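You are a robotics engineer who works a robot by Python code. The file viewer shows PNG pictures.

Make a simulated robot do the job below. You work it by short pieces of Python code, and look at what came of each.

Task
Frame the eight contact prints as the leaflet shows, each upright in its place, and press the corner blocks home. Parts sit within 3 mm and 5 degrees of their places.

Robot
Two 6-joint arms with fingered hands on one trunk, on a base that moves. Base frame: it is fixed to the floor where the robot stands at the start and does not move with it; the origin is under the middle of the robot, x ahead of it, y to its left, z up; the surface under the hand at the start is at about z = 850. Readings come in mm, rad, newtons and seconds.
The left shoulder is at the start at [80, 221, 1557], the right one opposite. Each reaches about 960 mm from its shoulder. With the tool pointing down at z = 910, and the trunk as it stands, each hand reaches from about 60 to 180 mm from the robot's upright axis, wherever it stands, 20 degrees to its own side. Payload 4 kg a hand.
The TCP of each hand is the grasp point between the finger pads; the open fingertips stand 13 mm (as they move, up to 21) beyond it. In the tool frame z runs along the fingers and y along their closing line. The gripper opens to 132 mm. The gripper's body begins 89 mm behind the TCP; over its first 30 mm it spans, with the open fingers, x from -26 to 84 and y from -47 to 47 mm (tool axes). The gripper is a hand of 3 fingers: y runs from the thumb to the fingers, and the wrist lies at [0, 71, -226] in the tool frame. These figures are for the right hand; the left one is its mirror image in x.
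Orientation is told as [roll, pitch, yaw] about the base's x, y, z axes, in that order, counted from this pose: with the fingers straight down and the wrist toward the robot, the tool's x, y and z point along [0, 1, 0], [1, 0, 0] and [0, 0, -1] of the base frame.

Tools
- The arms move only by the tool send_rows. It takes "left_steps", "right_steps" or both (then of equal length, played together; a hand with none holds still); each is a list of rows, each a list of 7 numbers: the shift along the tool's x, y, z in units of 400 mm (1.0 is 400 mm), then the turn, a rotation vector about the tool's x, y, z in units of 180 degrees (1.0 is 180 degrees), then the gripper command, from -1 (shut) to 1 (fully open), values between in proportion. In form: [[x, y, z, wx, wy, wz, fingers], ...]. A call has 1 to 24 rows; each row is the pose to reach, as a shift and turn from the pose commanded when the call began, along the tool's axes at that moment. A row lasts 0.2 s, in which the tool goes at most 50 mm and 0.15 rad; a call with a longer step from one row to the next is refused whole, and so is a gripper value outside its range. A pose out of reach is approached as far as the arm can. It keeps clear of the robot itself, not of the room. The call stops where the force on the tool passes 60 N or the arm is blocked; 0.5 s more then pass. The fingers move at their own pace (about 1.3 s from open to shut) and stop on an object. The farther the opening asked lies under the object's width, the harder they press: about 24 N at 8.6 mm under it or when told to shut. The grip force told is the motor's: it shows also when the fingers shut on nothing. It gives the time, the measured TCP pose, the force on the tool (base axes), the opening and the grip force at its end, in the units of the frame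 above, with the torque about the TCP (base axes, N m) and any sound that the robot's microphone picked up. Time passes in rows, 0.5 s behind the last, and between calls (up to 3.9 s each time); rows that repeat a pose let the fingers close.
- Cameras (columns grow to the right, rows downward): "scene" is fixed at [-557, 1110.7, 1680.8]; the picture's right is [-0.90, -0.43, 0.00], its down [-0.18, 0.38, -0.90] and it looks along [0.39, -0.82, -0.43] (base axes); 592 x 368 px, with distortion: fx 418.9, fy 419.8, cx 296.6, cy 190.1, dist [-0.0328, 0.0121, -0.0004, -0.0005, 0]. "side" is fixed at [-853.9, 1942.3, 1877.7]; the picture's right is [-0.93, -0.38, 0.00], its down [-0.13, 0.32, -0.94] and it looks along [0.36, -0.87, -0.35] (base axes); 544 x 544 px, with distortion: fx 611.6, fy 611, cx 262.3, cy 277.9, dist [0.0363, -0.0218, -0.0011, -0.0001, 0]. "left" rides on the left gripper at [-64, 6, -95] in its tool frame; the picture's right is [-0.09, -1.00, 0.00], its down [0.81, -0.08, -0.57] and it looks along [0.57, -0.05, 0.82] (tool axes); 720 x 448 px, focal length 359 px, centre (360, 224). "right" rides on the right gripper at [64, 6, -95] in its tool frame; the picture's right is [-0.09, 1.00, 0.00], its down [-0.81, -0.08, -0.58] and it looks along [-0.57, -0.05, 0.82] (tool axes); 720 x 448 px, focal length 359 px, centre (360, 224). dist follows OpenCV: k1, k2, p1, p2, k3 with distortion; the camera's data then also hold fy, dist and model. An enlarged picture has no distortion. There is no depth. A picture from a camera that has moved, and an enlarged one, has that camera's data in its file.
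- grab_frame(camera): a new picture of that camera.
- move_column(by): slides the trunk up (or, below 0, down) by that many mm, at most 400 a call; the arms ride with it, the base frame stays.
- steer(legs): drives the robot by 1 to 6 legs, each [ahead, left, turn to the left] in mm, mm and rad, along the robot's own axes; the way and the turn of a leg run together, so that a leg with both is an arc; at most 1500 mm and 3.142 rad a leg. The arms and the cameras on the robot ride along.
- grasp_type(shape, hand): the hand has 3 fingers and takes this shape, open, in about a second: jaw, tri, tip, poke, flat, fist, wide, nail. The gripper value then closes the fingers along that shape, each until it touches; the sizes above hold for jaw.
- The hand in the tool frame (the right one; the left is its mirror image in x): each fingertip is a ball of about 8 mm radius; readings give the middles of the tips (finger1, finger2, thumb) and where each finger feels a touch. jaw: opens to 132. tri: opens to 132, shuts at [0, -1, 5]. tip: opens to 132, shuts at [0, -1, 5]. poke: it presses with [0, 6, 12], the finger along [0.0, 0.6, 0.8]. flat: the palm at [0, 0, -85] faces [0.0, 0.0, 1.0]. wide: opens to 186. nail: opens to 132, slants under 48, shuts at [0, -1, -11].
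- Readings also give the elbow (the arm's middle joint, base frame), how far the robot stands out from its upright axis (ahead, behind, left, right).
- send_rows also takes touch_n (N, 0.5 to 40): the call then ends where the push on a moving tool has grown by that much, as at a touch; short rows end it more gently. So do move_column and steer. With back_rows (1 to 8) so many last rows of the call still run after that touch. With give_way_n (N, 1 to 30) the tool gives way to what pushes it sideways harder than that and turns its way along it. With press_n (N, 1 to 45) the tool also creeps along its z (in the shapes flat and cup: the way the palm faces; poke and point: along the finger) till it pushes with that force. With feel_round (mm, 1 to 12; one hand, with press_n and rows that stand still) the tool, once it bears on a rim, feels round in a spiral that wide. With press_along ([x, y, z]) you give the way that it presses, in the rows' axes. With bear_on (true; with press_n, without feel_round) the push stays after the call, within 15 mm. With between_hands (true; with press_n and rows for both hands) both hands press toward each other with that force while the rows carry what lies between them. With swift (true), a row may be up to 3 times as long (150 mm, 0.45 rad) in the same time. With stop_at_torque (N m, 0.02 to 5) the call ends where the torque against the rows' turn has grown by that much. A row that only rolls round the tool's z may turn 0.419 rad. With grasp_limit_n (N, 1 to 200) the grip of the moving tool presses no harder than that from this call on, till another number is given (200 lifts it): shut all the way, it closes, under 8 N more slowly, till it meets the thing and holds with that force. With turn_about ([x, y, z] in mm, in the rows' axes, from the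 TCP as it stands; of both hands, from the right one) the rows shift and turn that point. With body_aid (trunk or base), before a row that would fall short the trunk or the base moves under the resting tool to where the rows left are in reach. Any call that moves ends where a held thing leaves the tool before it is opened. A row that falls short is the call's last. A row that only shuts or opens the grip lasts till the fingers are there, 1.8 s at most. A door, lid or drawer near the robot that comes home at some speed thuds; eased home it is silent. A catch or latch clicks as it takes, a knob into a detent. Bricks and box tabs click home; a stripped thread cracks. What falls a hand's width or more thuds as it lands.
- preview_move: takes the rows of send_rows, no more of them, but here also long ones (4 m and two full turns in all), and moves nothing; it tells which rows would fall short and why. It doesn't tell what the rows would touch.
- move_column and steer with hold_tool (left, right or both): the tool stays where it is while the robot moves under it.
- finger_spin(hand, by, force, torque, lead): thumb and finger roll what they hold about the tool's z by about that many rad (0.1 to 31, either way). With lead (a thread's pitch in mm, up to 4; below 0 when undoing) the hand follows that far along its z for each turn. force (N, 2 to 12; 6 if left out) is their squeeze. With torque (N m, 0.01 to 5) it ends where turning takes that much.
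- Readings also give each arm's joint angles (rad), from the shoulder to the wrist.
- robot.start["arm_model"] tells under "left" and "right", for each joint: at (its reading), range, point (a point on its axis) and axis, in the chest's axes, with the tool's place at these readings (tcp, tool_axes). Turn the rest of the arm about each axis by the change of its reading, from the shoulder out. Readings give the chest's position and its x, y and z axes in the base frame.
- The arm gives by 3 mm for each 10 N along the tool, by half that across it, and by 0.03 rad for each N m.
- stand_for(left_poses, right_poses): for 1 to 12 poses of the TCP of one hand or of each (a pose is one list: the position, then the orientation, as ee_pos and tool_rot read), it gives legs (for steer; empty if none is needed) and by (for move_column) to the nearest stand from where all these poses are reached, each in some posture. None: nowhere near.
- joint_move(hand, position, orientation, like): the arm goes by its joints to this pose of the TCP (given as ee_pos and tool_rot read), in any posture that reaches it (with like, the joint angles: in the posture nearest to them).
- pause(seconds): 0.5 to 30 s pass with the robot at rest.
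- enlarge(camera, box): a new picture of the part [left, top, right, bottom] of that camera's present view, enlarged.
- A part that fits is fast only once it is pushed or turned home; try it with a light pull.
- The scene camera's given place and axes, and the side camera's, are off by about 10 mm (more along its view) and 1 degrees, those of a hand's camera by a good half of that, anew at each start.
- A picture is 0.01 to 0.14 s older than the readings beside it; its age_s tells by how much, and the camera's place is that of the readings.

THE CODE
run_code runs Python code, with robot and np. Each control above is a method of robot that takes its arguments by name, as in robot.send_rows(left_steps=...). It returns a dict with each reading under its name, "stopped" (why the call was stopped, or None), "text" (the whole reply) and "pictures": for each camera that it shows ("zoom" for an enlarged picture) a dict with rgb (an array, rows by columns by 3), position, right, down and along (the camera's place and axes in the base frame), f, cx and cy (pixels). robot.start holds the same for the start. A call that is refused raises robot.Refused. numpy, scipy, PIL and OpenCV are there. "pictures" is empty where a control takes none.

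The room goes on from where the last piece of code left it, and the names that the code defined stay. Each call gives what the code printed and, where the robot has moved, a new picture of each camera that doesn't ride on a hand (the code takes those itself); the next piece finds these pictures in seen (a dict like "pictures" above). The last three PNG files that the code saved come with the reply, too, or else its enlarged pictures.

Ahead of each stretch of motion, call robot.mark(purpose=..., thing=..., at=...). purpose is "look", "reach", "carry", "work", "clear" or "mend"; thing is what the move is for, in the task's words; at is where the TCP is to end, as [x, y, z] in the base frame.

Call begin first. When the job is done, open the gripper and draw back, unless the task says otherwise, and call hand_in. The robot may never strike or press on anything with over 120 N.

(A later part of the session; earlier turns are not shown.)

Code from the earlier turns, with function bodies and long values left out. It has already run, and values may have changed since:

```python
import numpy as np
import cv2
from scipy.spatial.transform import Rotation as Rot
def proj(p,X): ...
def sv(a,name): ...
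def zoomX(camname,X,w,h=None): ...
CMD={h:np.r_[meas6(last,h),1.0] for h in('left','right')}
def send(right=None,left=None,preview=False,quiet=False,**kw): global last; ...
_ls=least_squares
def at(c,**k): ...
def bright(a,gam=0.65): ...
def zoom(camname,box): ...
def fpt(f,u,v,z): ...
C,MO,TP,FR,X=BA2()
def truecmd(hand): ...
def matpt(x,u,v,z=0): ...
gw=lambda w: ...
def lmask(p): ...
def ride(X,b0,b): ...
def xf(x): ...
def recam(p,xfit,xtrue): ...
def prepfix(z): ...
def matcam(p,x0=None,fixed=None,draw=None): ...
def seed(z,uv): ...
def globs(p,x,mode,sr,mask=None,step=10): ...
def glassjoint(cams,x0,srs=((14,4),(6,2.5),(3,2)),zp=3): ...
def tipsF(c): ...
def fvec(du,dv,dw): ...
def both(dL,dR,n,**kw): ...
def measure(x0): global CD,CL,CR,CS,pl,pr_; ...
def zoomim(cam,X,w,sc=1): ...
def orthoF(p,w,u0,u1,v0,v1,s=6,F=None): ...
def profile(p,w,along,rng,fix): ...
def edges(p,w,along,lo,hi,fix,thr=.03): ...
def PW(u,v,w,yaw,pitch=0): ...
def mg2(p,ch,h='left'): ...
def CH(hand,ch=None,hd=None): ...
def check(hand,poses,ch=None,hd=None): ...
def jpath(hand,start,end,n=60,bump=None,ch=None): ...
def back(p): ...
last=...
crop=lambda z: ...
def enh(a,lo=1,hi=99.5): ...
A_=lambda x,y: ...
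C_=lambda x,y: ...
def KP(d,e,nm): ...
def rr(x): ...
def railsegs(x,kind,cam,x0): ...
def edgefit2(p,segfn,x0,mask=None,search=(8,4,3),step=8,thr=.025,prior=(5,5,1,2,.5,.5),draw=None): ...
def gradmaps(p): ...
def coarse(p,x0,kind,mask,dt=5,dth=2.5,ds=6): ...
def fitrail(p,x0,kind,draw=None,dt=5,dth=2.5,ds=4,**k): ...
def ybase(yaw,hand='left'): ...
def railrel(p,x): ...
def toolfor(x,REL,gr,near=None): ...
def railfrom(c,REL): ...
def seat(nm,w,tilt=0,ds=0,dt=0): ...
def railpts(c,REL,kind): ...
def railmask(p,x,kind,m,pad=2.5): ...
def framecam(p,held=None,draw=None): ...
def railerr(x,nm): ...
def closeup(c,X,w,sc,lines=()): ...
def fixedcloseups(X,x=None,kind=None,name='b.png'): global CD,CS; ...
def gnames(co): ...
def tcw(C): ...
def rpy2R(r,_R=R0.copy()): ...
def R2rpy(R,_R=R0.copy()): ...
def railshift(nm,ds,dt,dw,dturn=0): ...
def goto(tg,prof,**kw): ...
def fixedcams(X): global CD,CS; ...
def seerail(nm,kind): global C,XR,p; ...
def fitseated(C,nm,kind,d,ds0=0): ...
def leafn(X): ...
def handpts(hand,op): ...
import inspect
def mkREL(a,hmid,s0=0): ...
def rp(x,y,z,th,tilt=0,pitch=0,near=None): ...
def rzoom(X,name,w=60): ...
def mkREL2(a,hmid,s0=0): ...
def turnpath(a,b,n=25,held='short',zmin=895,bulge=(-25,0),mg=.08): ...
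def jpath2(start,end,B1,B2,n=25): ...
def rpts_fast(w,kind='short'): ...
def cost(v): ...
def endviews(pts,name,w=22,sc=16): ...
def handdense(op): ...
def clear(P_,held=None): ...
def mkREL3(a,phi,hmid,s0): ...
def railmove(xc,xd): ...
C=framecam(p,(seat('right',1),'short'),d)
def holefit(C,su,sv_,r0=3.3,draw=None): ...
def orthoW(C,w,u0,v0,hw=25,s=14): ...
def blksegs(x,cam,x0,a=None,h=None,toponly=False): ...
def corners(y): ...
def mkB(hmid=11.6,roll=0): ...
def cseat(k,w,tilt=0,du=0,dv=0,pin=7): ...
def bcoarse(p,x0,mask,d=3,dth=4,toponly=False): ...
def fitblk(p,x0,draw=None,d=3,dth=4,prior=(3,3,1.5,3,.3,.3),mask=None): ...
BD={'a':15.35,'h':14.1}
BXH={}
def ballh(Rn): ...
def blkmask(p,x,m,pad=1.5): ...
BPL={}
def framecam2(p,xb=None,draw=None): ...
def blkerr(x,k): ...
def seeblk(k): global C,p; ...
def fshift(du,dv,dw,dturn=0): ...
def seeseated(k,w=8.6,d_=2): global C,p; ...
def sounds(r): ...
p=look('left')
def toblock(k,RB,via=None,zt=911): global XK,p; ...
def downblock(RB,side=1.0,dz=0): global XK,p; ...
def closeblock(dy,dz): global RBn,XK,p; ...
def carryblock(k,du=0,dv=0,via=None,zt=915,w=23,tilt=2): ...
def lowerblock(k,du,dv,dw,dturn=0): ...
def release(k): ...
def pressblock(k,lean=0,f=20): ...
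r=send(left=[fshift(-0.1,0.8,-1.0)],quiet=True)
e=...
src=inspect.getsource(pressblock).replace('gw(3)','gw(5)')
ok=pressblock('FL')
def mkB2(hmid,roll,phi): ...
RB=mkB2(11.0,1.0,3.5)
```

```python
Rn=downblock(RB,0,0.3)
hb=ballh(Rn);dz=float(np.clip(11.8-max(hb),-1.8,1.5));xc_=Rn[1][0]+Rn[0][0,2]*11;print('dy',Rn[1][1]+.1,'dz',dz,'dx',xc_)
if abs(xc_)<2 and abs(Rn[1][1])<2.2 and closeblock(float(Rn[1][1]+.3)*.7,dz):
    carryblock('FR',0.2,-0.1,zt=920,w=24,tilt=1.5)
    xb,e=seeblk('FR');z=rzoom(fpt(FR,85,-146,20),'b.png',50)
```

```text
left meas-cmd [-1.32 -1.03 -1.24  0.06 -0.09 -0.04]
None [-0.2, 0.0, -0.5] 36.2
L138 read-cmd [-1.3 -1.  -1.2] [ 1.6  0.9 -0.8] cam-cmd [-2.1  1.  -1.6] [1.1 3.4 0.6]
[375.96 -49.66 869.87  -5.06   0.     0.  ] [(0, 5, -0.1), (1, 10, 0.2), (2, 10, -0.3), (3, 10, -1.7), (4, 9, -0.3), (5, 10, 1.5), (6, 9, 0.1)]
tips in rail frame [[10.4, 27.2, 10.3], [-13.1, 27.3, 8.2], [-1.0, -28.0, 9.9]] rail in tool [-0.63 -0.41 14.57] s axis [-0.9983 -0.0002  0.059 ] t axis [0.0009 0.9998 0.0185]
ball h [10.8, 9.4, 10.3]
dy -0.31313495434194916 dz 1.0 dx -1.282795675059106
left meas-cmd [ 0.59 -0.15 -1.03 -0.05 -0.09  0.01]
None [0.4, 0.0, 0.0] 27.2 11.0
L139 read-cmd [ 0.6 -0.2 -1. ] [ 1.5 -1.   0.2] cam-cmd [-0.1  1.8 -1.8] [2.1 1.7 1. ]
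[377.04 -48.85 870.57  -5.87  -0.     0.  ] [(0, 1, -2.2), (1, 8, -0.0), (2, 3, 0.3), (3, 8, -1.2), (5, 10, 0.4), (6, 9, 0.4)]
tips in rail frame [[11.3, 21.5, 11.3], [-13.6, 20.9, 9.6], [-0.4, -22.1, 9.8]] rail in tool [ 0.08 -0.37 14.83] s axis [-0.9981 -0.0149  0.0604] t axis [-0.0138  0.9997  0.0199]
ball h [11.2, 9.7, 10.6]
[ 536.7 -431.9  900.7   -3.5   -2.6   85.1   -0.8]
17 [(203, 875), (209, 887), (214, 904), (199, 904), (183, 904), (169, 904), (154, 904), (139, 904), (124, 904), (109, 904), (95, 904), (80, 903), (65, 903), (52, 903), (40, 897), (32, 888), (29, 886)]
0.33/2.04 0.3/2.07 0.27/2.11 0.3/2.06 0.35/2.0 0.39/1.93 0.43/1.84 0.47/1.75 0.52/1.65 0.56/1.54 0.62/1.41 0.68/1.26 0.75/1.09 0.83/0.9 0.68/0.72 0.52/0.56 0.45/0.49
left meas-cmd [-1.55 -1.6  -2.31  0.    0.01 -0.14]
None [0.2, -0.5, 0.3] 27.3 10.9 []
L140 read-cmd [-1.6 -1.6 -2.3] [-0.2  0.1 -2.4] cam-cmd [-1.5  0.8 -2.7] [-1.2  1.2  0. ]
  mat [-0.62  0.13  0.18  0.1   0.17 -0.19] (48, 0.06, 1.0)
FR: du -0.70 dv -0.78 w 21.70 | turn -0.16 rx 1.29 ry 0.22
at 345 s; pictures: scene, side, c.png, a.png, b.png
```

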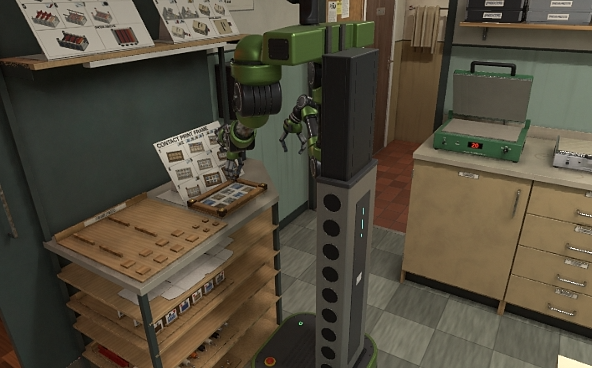

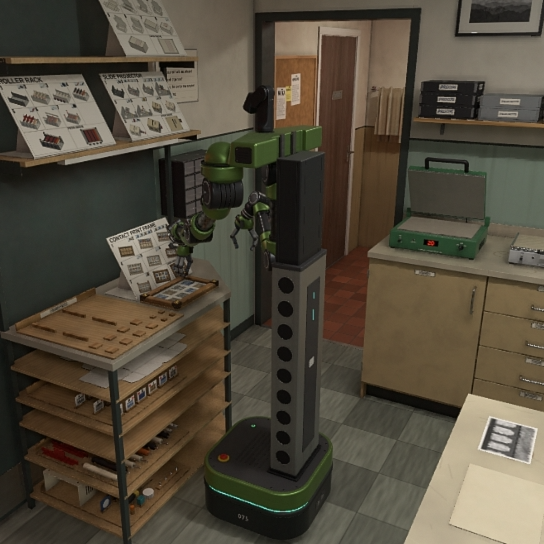

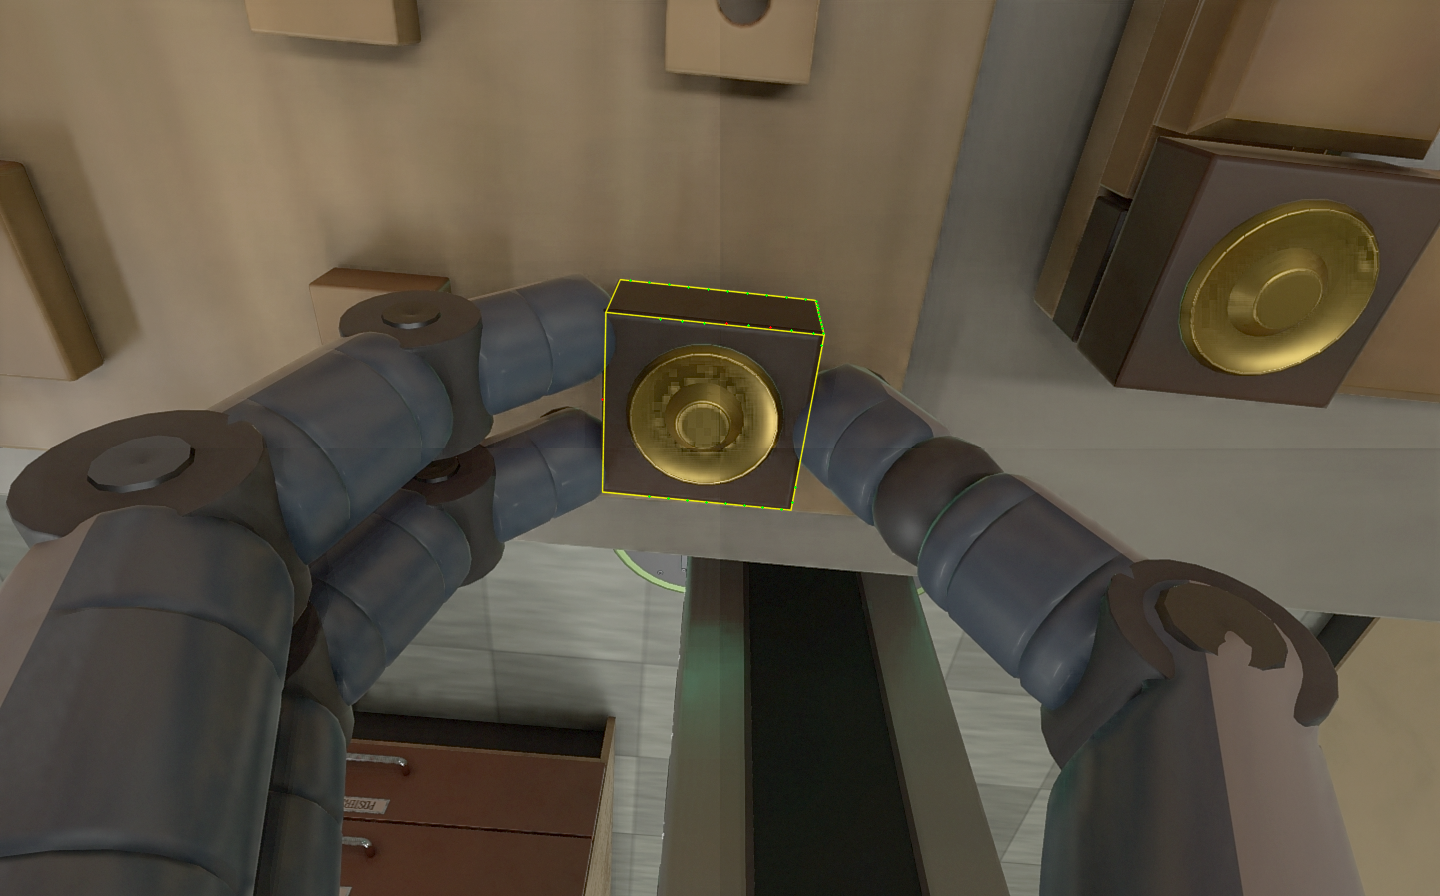

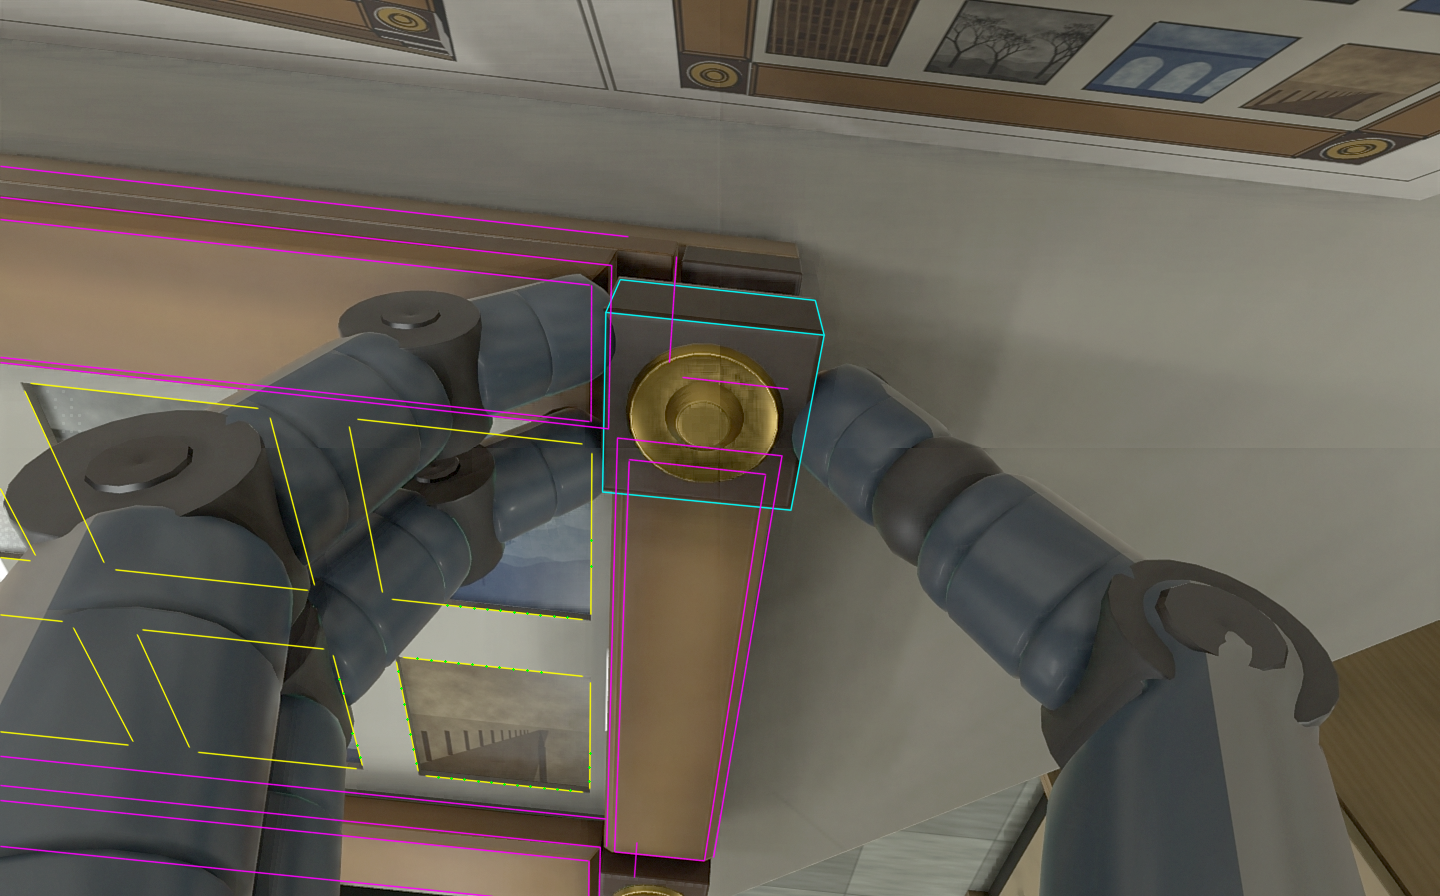

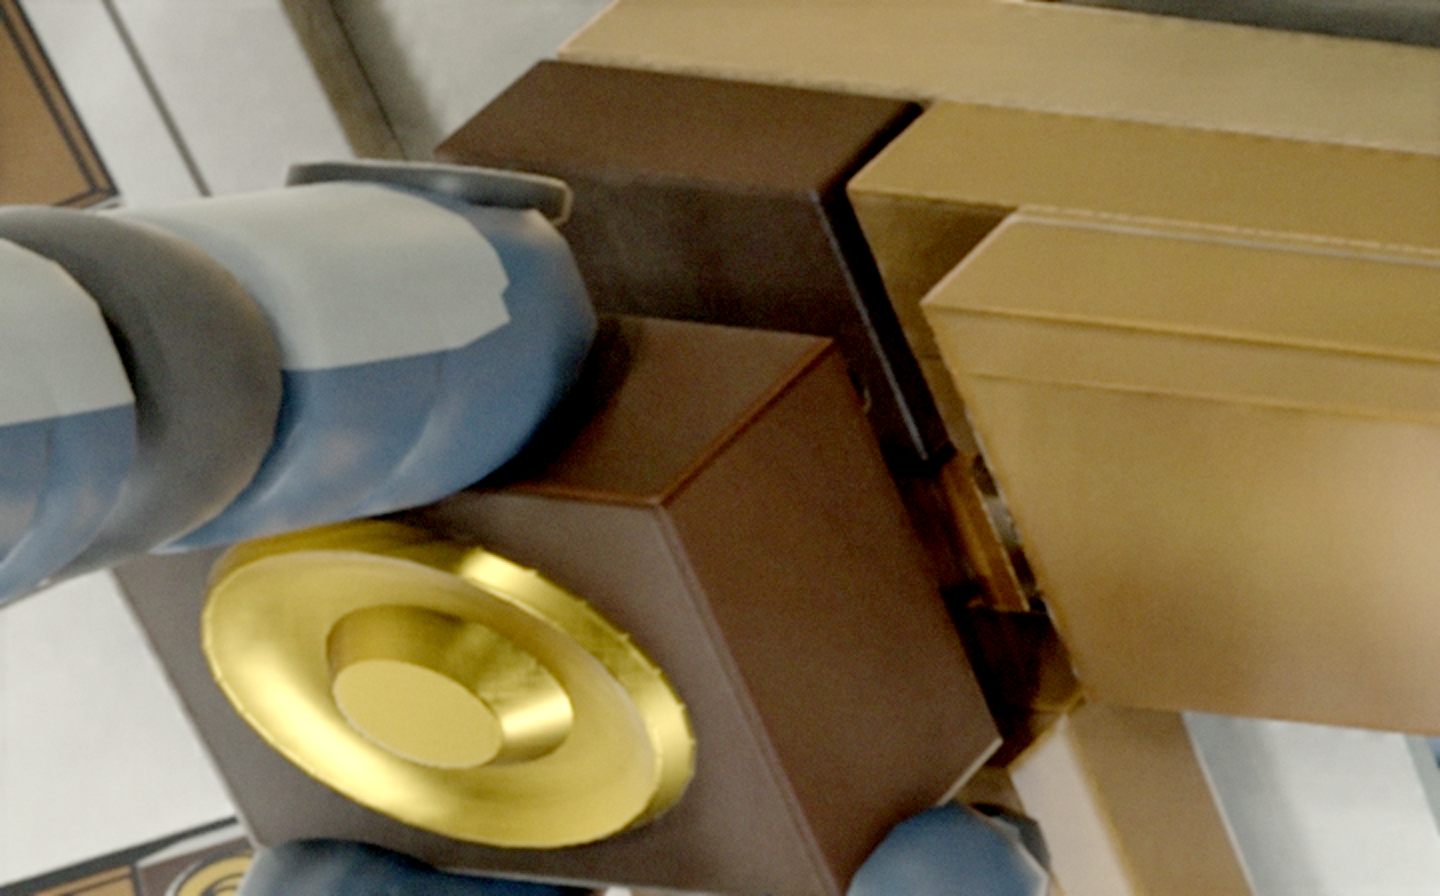

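```python
t1=fshift(0.1,0.6,-1.8)
r=send(left=[(CMD['left']+t1)/2,t1],touch_n=2.5,quiet=True);print(r['stopped'],r['left_contact_force'])
if r['stopped']:truecmd('left')
xb,e=seeblk('FR');z=rzoom(fpt(FR,85,-146,20),'c.png',50)
if -1.3<e[0]<0.7 and -1.0<e[1]<0.7:
    xb,e=release('FR');z=rzoom(fpt(FR,85,-146,20),'b.png',50)
```

```text
left meas-cmd [ 1.39 -0.28 -0.81  0.    0.01 -0.14]
None [0.6, -0.3, 0.3]
L141 read-cmd [ 1.4 -0.3 -0.8] [-0.2  0.1 -2.4] cam-cmd [-0.8  1.1 -0.6] [ 0.9  2.2 -1.4]
  mat [-0.22  0.57  1.37  0.11  0.19 -0.13] (49, 0.09, 0.98)
FR: du 0.52 dv 0.22 w 20.50 | turn -0.21 rx 1.32 ry 0.19
left meas-cmd [ 1.59 -0.28 -0.61  0.    0.01 -0.14]
None [0.0, 0.2, -0.1] 37.2 []
L142 read-cmd [ 1.6 -0.3 -0.6] [-0.2  0.1 -2.4] cam-cmd [-0.7  1.1 -0.3] [ 0.5  1.7 -1. ]
  mat [-0.07  0.49  1.65  0.07  0.21 -0.14] (55, 0.1, 1.0)
   [(1, 5, -0.0), (2, 9, -0.1), (3, 10, -0.1)]
FR: du -0.83 dv -0.81 w 9.12 | turn -0.66 rx 0.03 ry -0.02
at 347 s; pictures: scene, side, c.png, a.png, b.png
```

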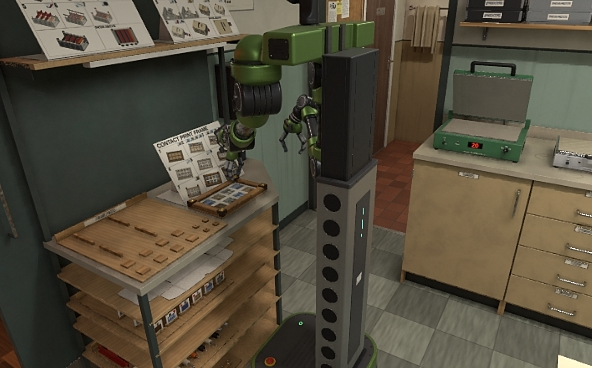

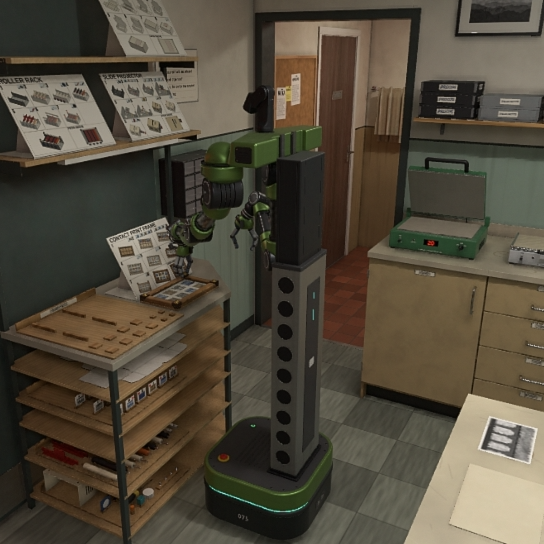

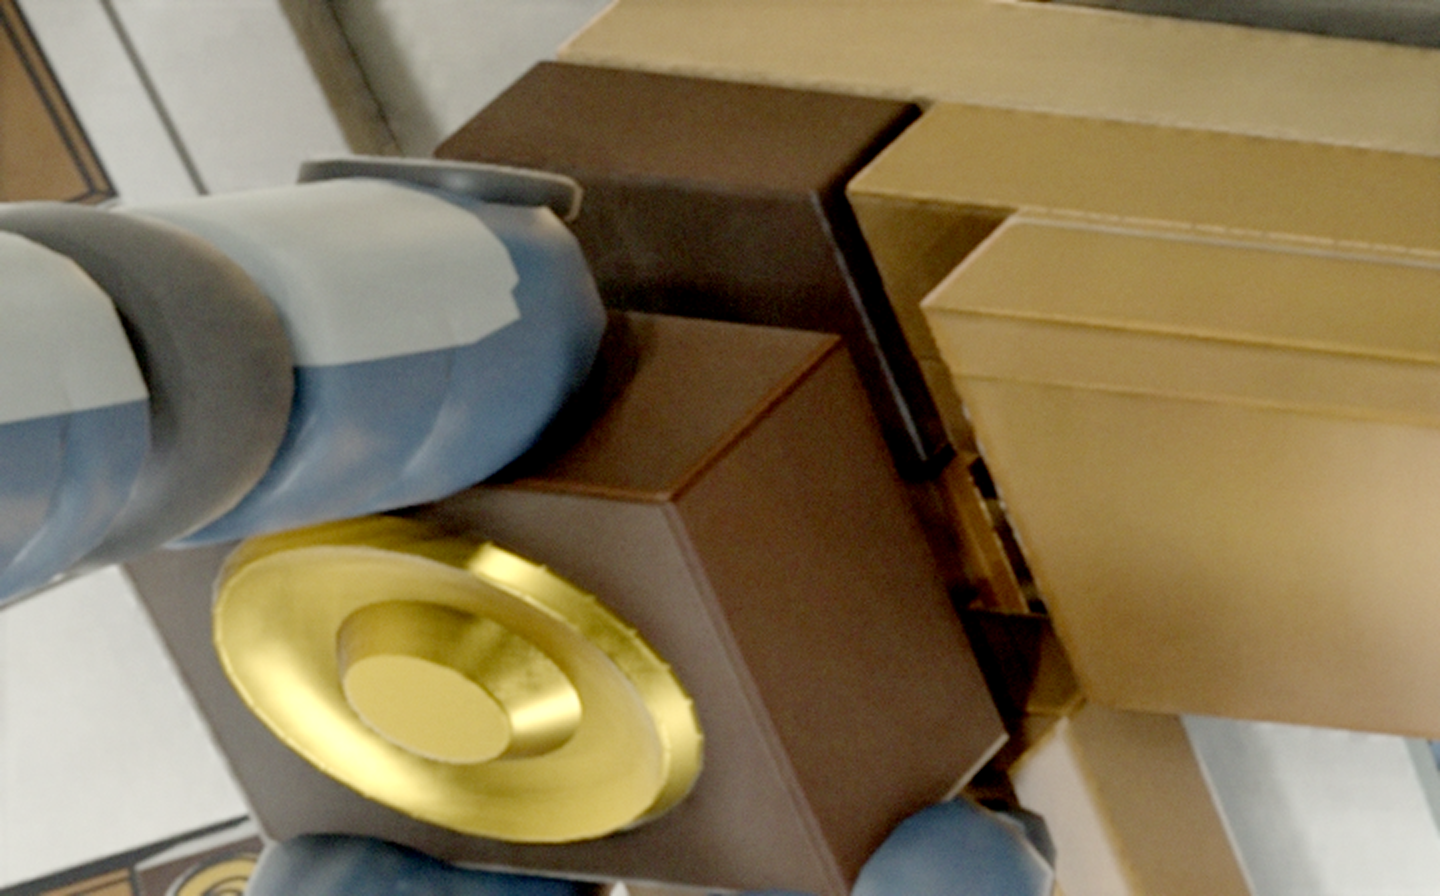

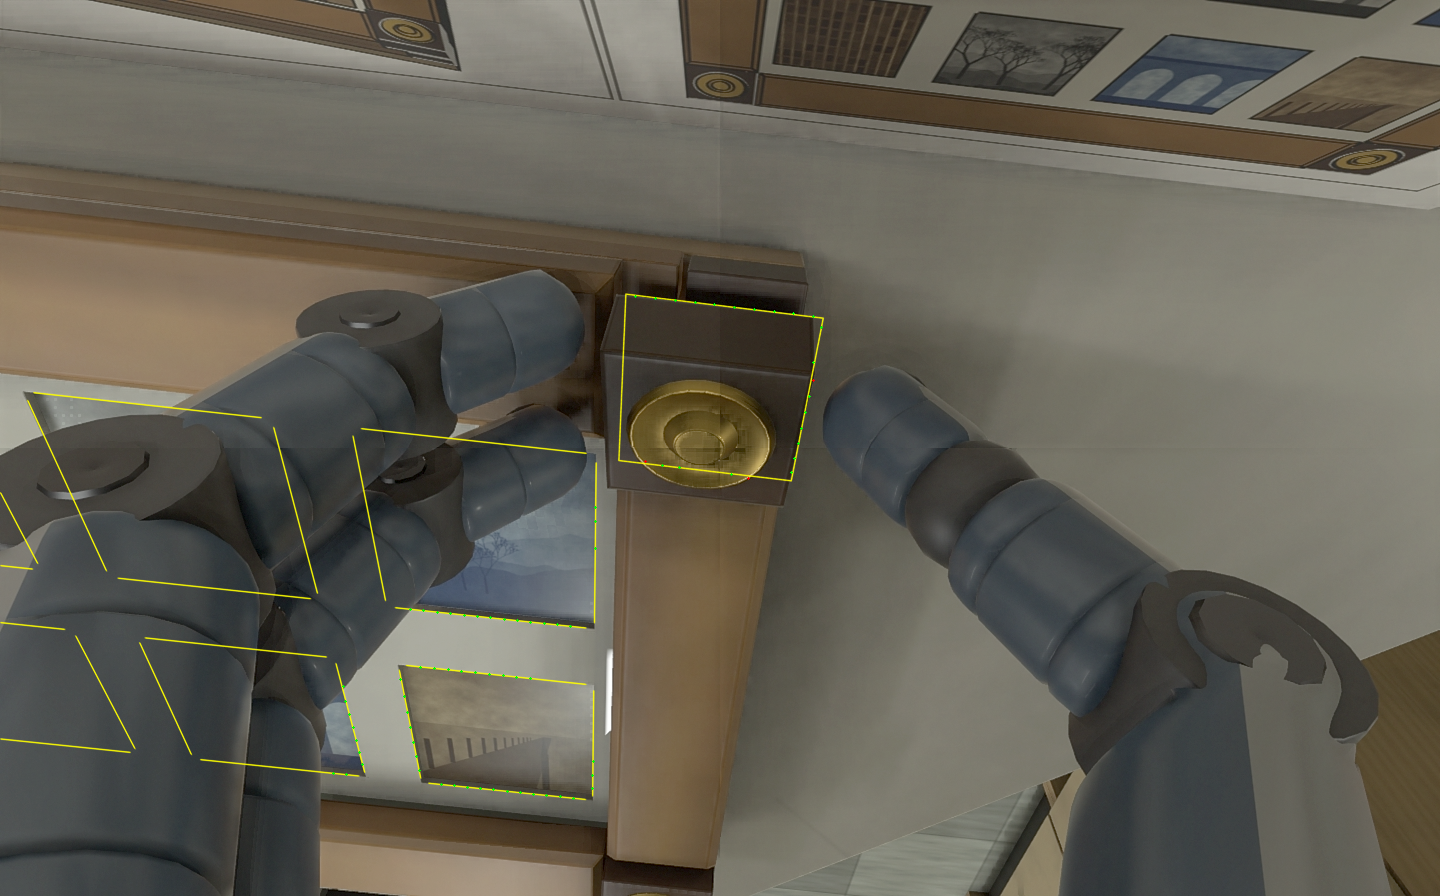

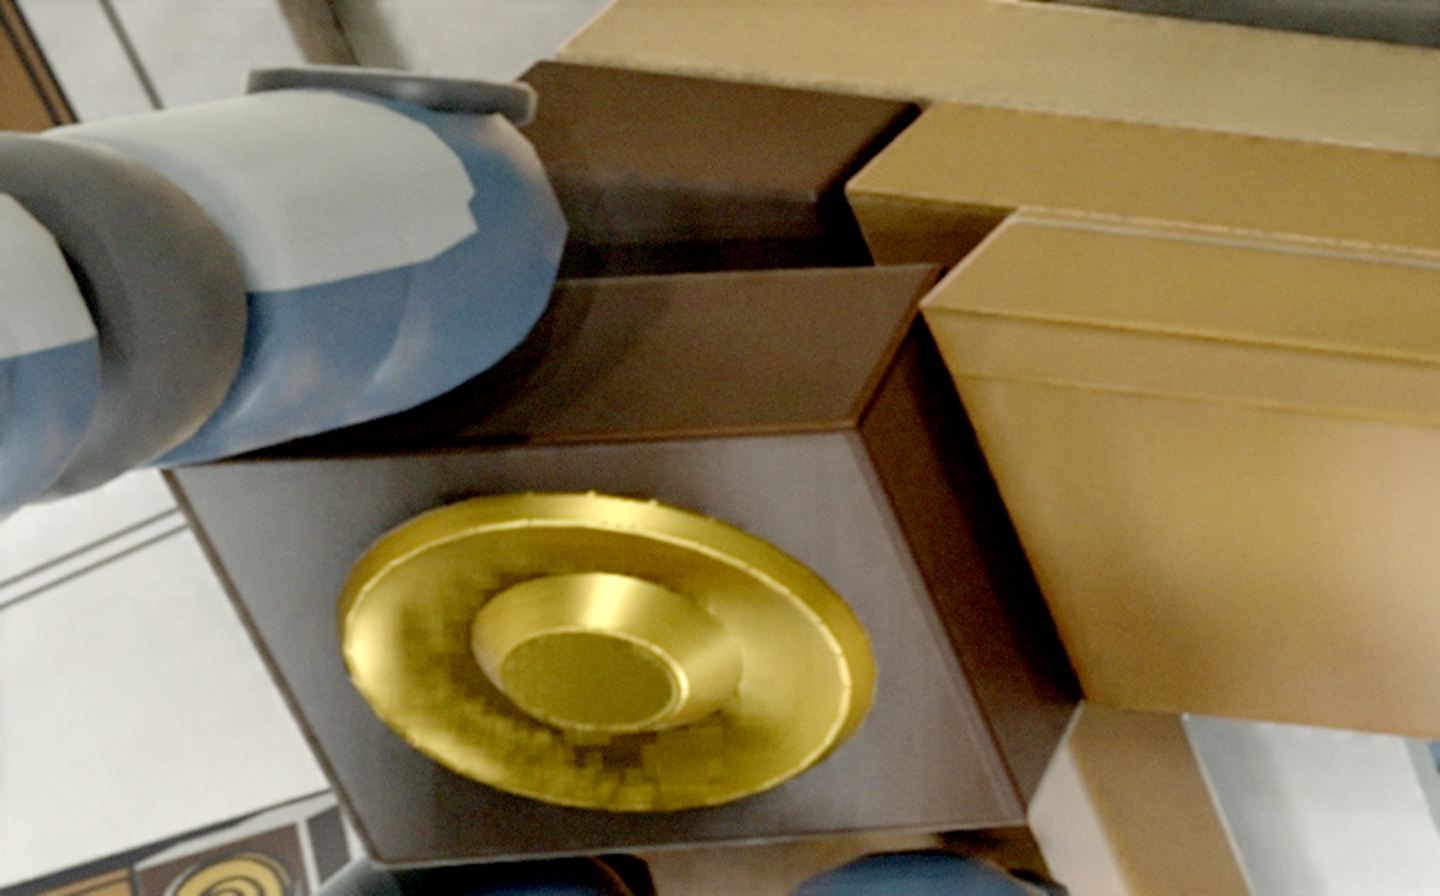

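```python
d=bright(np.asarray(p['rgb'])).copy()
uv=np.array([[625,294],[822,318],[604,351],[812,377],[607,487],[783,504]],float)
loc=lambda:np.array([[1,1,0],[1,-1,0],[1,1,1],[1,-1,1],[-1,1,1],[-1,-1,1]])*[BD['a'],BD['a'],BD['h']]
x0=cseat('FR',14,0,pin=0);x0[5]=-12
s=_ls(lambda x:(proj(C,[matpt(x,*q) for q in loc()])-uv).ravel(),x0);print(np.round(s.fun,1))
x,info=edgefit2(C,lambda y:blksegs(y,C,s.x),s.x,lmask(C),search=(3,2.5),prior=(3,3,3,3,3,3),draw=d);print(info);blkerr(s.x,'FR');blkerr(x,'FR')
O=fpt(FR,0,0,0);Rf=xf(cseat('FR',0,0,pin=0))[0]
for i in(1,-1):
    for j in(1,-1):print(i,j,np.round((matpt(x,i*15.35,j*15.35,0)-O)@Rf,1),np.round((matpt(x,i*15.35,j*15.35,14.1)-O)@Rf,1))
print([np.round((C['Tt']+C['Rtt']@t-O)@Rf,1).tolist() for t in C['tips']])
z=zoom('left',[270,110,450,222]);sv(cv2.resize(enh(np.asarray(z['rgb'])),None,fx=2,fy=2,interpolation=cv2.INTER_CUBIC),'a.png')
fixedcloseups(fpt(FR,85,-140,20))
```

```text
[-2.  -1.4 -5.4  0.2  0.3 -0.8  3.6  1.2  3.1 -2.7  0.4  3.4]
[(0, 6, 1.6), (1, 10, -0.3), (2, 10, 0.2), (3, 10, 0.2), (5, 10, -0.8), (6, 9, -0.1)]
FR: du -0.98 dv -0.20 w 17.10 | turn -0.25 rx -1.58 ry -16.07
FR: du -1.06 dv 0.37 w 17.13 | turn -0.04 rx -0.06 ry -16.00
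1 1 [  98.5 -130.1   21.3] [  94.6 -130.1   34.9]
1 -1 [  98.4 -160.8   21.4] [  94.5 -160.8   34.9]
-1 1 [  69.  -130.1   12.9] [  65.1 -130.1   26.4]
-1 -1 [  68.9 -160.8   12.9] [  65.  -160.8   26.5]
[[96.4, -118.3, 32.2], [73.1, -119.1, 31.1], [84.6, -173.8, 30.0]]
at 347 s; pictures: a.png, b.png
```

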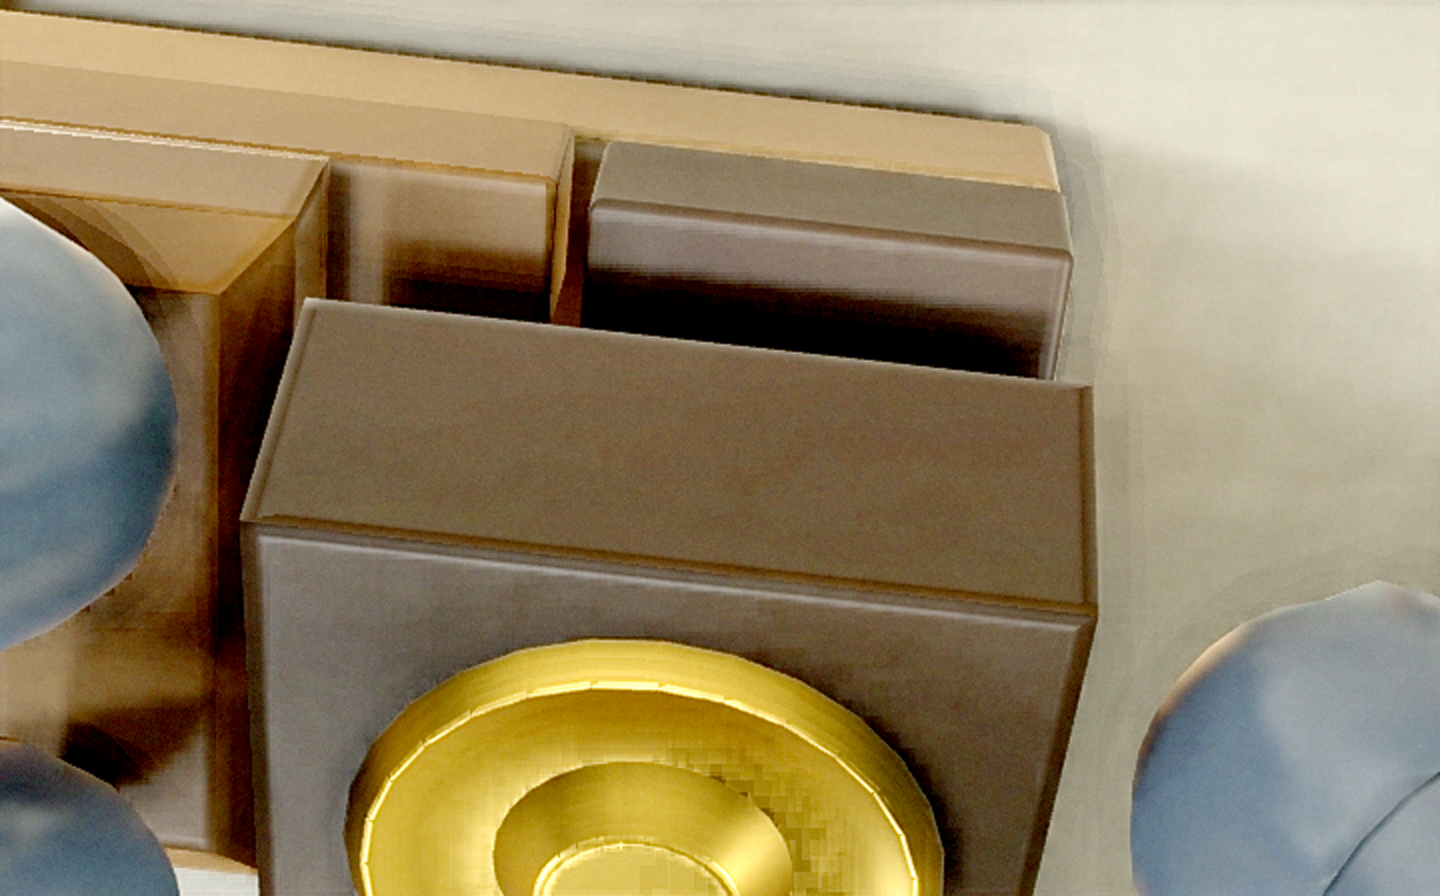

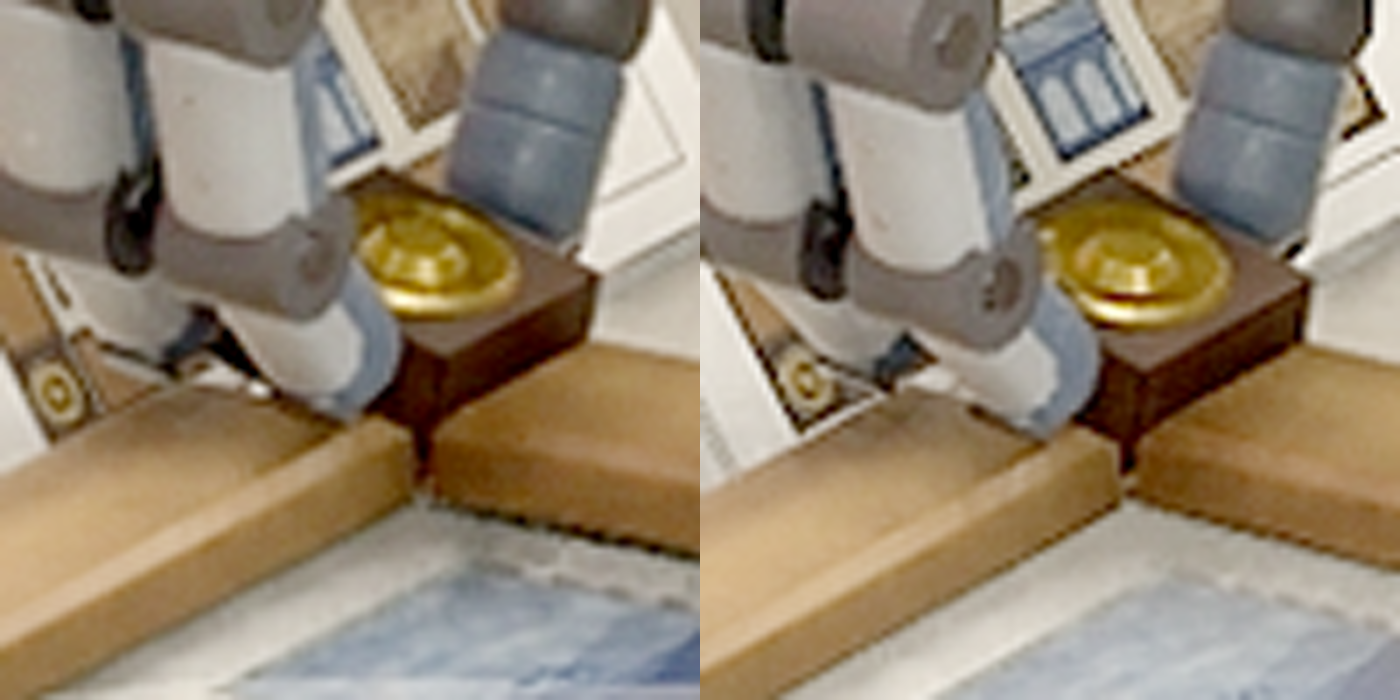

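```python
XT=x.copy()
zr=rzoom(fpt(FR,85,-146,20),'c.png',50);zr=prepfix(zr)
# calibrate the right camera on the post and rail corners, then fit the block in both pictures
known=np.array([fpt(FR,100,-161,0),fpt(FR,79.4,-161,0),fpt(FR,79.4,-161,8.6)])
kuv=np.array([[541,61],[920,104],[817,197]],float)
print(np.round(proj(zr,known)*2,0))
duv=(kuv/2-.25-proj(zr,known)).mean(0);print(duv,np.round(kuv/2-.25-proj(zr,known)-duv,1))
ruv=np.array([[942,264],[860,428],[162,467],[1030,822],[375,866]],float)/2-.25-duv
rl=np.array([[-1,-1,0],[-1,-1,1],[1,-1,1],[-1,1,1],[1,1,1]])*[BD['a'],BD['a'],BD['h']]
huv=np.array([[305,298],[1092,386],[245,522],[1098,610]],float)/8+[540,220]-.44
hl=loc()[:4]
def fj(x):return np.r_[(proj(C,[matpt(x,*q) for q in hl])-huv).ravel(),(proj(C,[matpt(x,*q) for q in loc()[4:]])-uv[4:]).ravel()*.5,(proj(zr,[matpt(x,*q) for q in rl])-ruv).ravel()*.6]
print(proj(C,[matpt(XT,*q) for q in hl]),huv)
s=_ls(lambda x:(proj(zr,[matpt(x,*q) for q in rl])-ruv).ravel(),XT);blkerr(s.x,'FR');print(np.round(s.fun,1))
Xh=np.array(last['right_ee_pos'])
a=zoomX('side',Xh+[-17,6,0],60);b=zoomX('scene',Xh+[-38,13,0],66)
sv(cv2.resize(enh(np.asarray(a['rgb'])),None,fx=2.4,fy=2.4,interpolation=cv2.INTER_CUBIC),'a.png');sv(cv2.resize(enh(np.asarray(b['rgb'])),None,fx=2.4,fy=2.4,interpolation=cv2.INTER_CUBIC),'b.png')
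```

```text
[[599.   6.]
 [969.  48.]
 [872. 136.]]
[-27.08660023  28.43339879] [[-2.  -1.4]
 [ 2.5 -0.5]
 [-0.5  1.9]]
[[618.49448503 294.57579969]
 [812.62017588 316.36714356]
 [602.00691806 352.68926866]
 [813.9611061  376.27460371]] [[577.685 256.81 ]
 [676.06  267.81 ]
 [570.185 284.81 ]
 [676.81  295.81 ]]
FR: du -2.60 dv -2.53 w 19.93 | turn -0.42 rx -1.40 ry -15.98
[ 1.  -0.6  0.1  0.7 -0.5 -0.1 -1.4 -1.   0.8  1. ]
at 347 s; pictures: c.png, a.png, b.png
```

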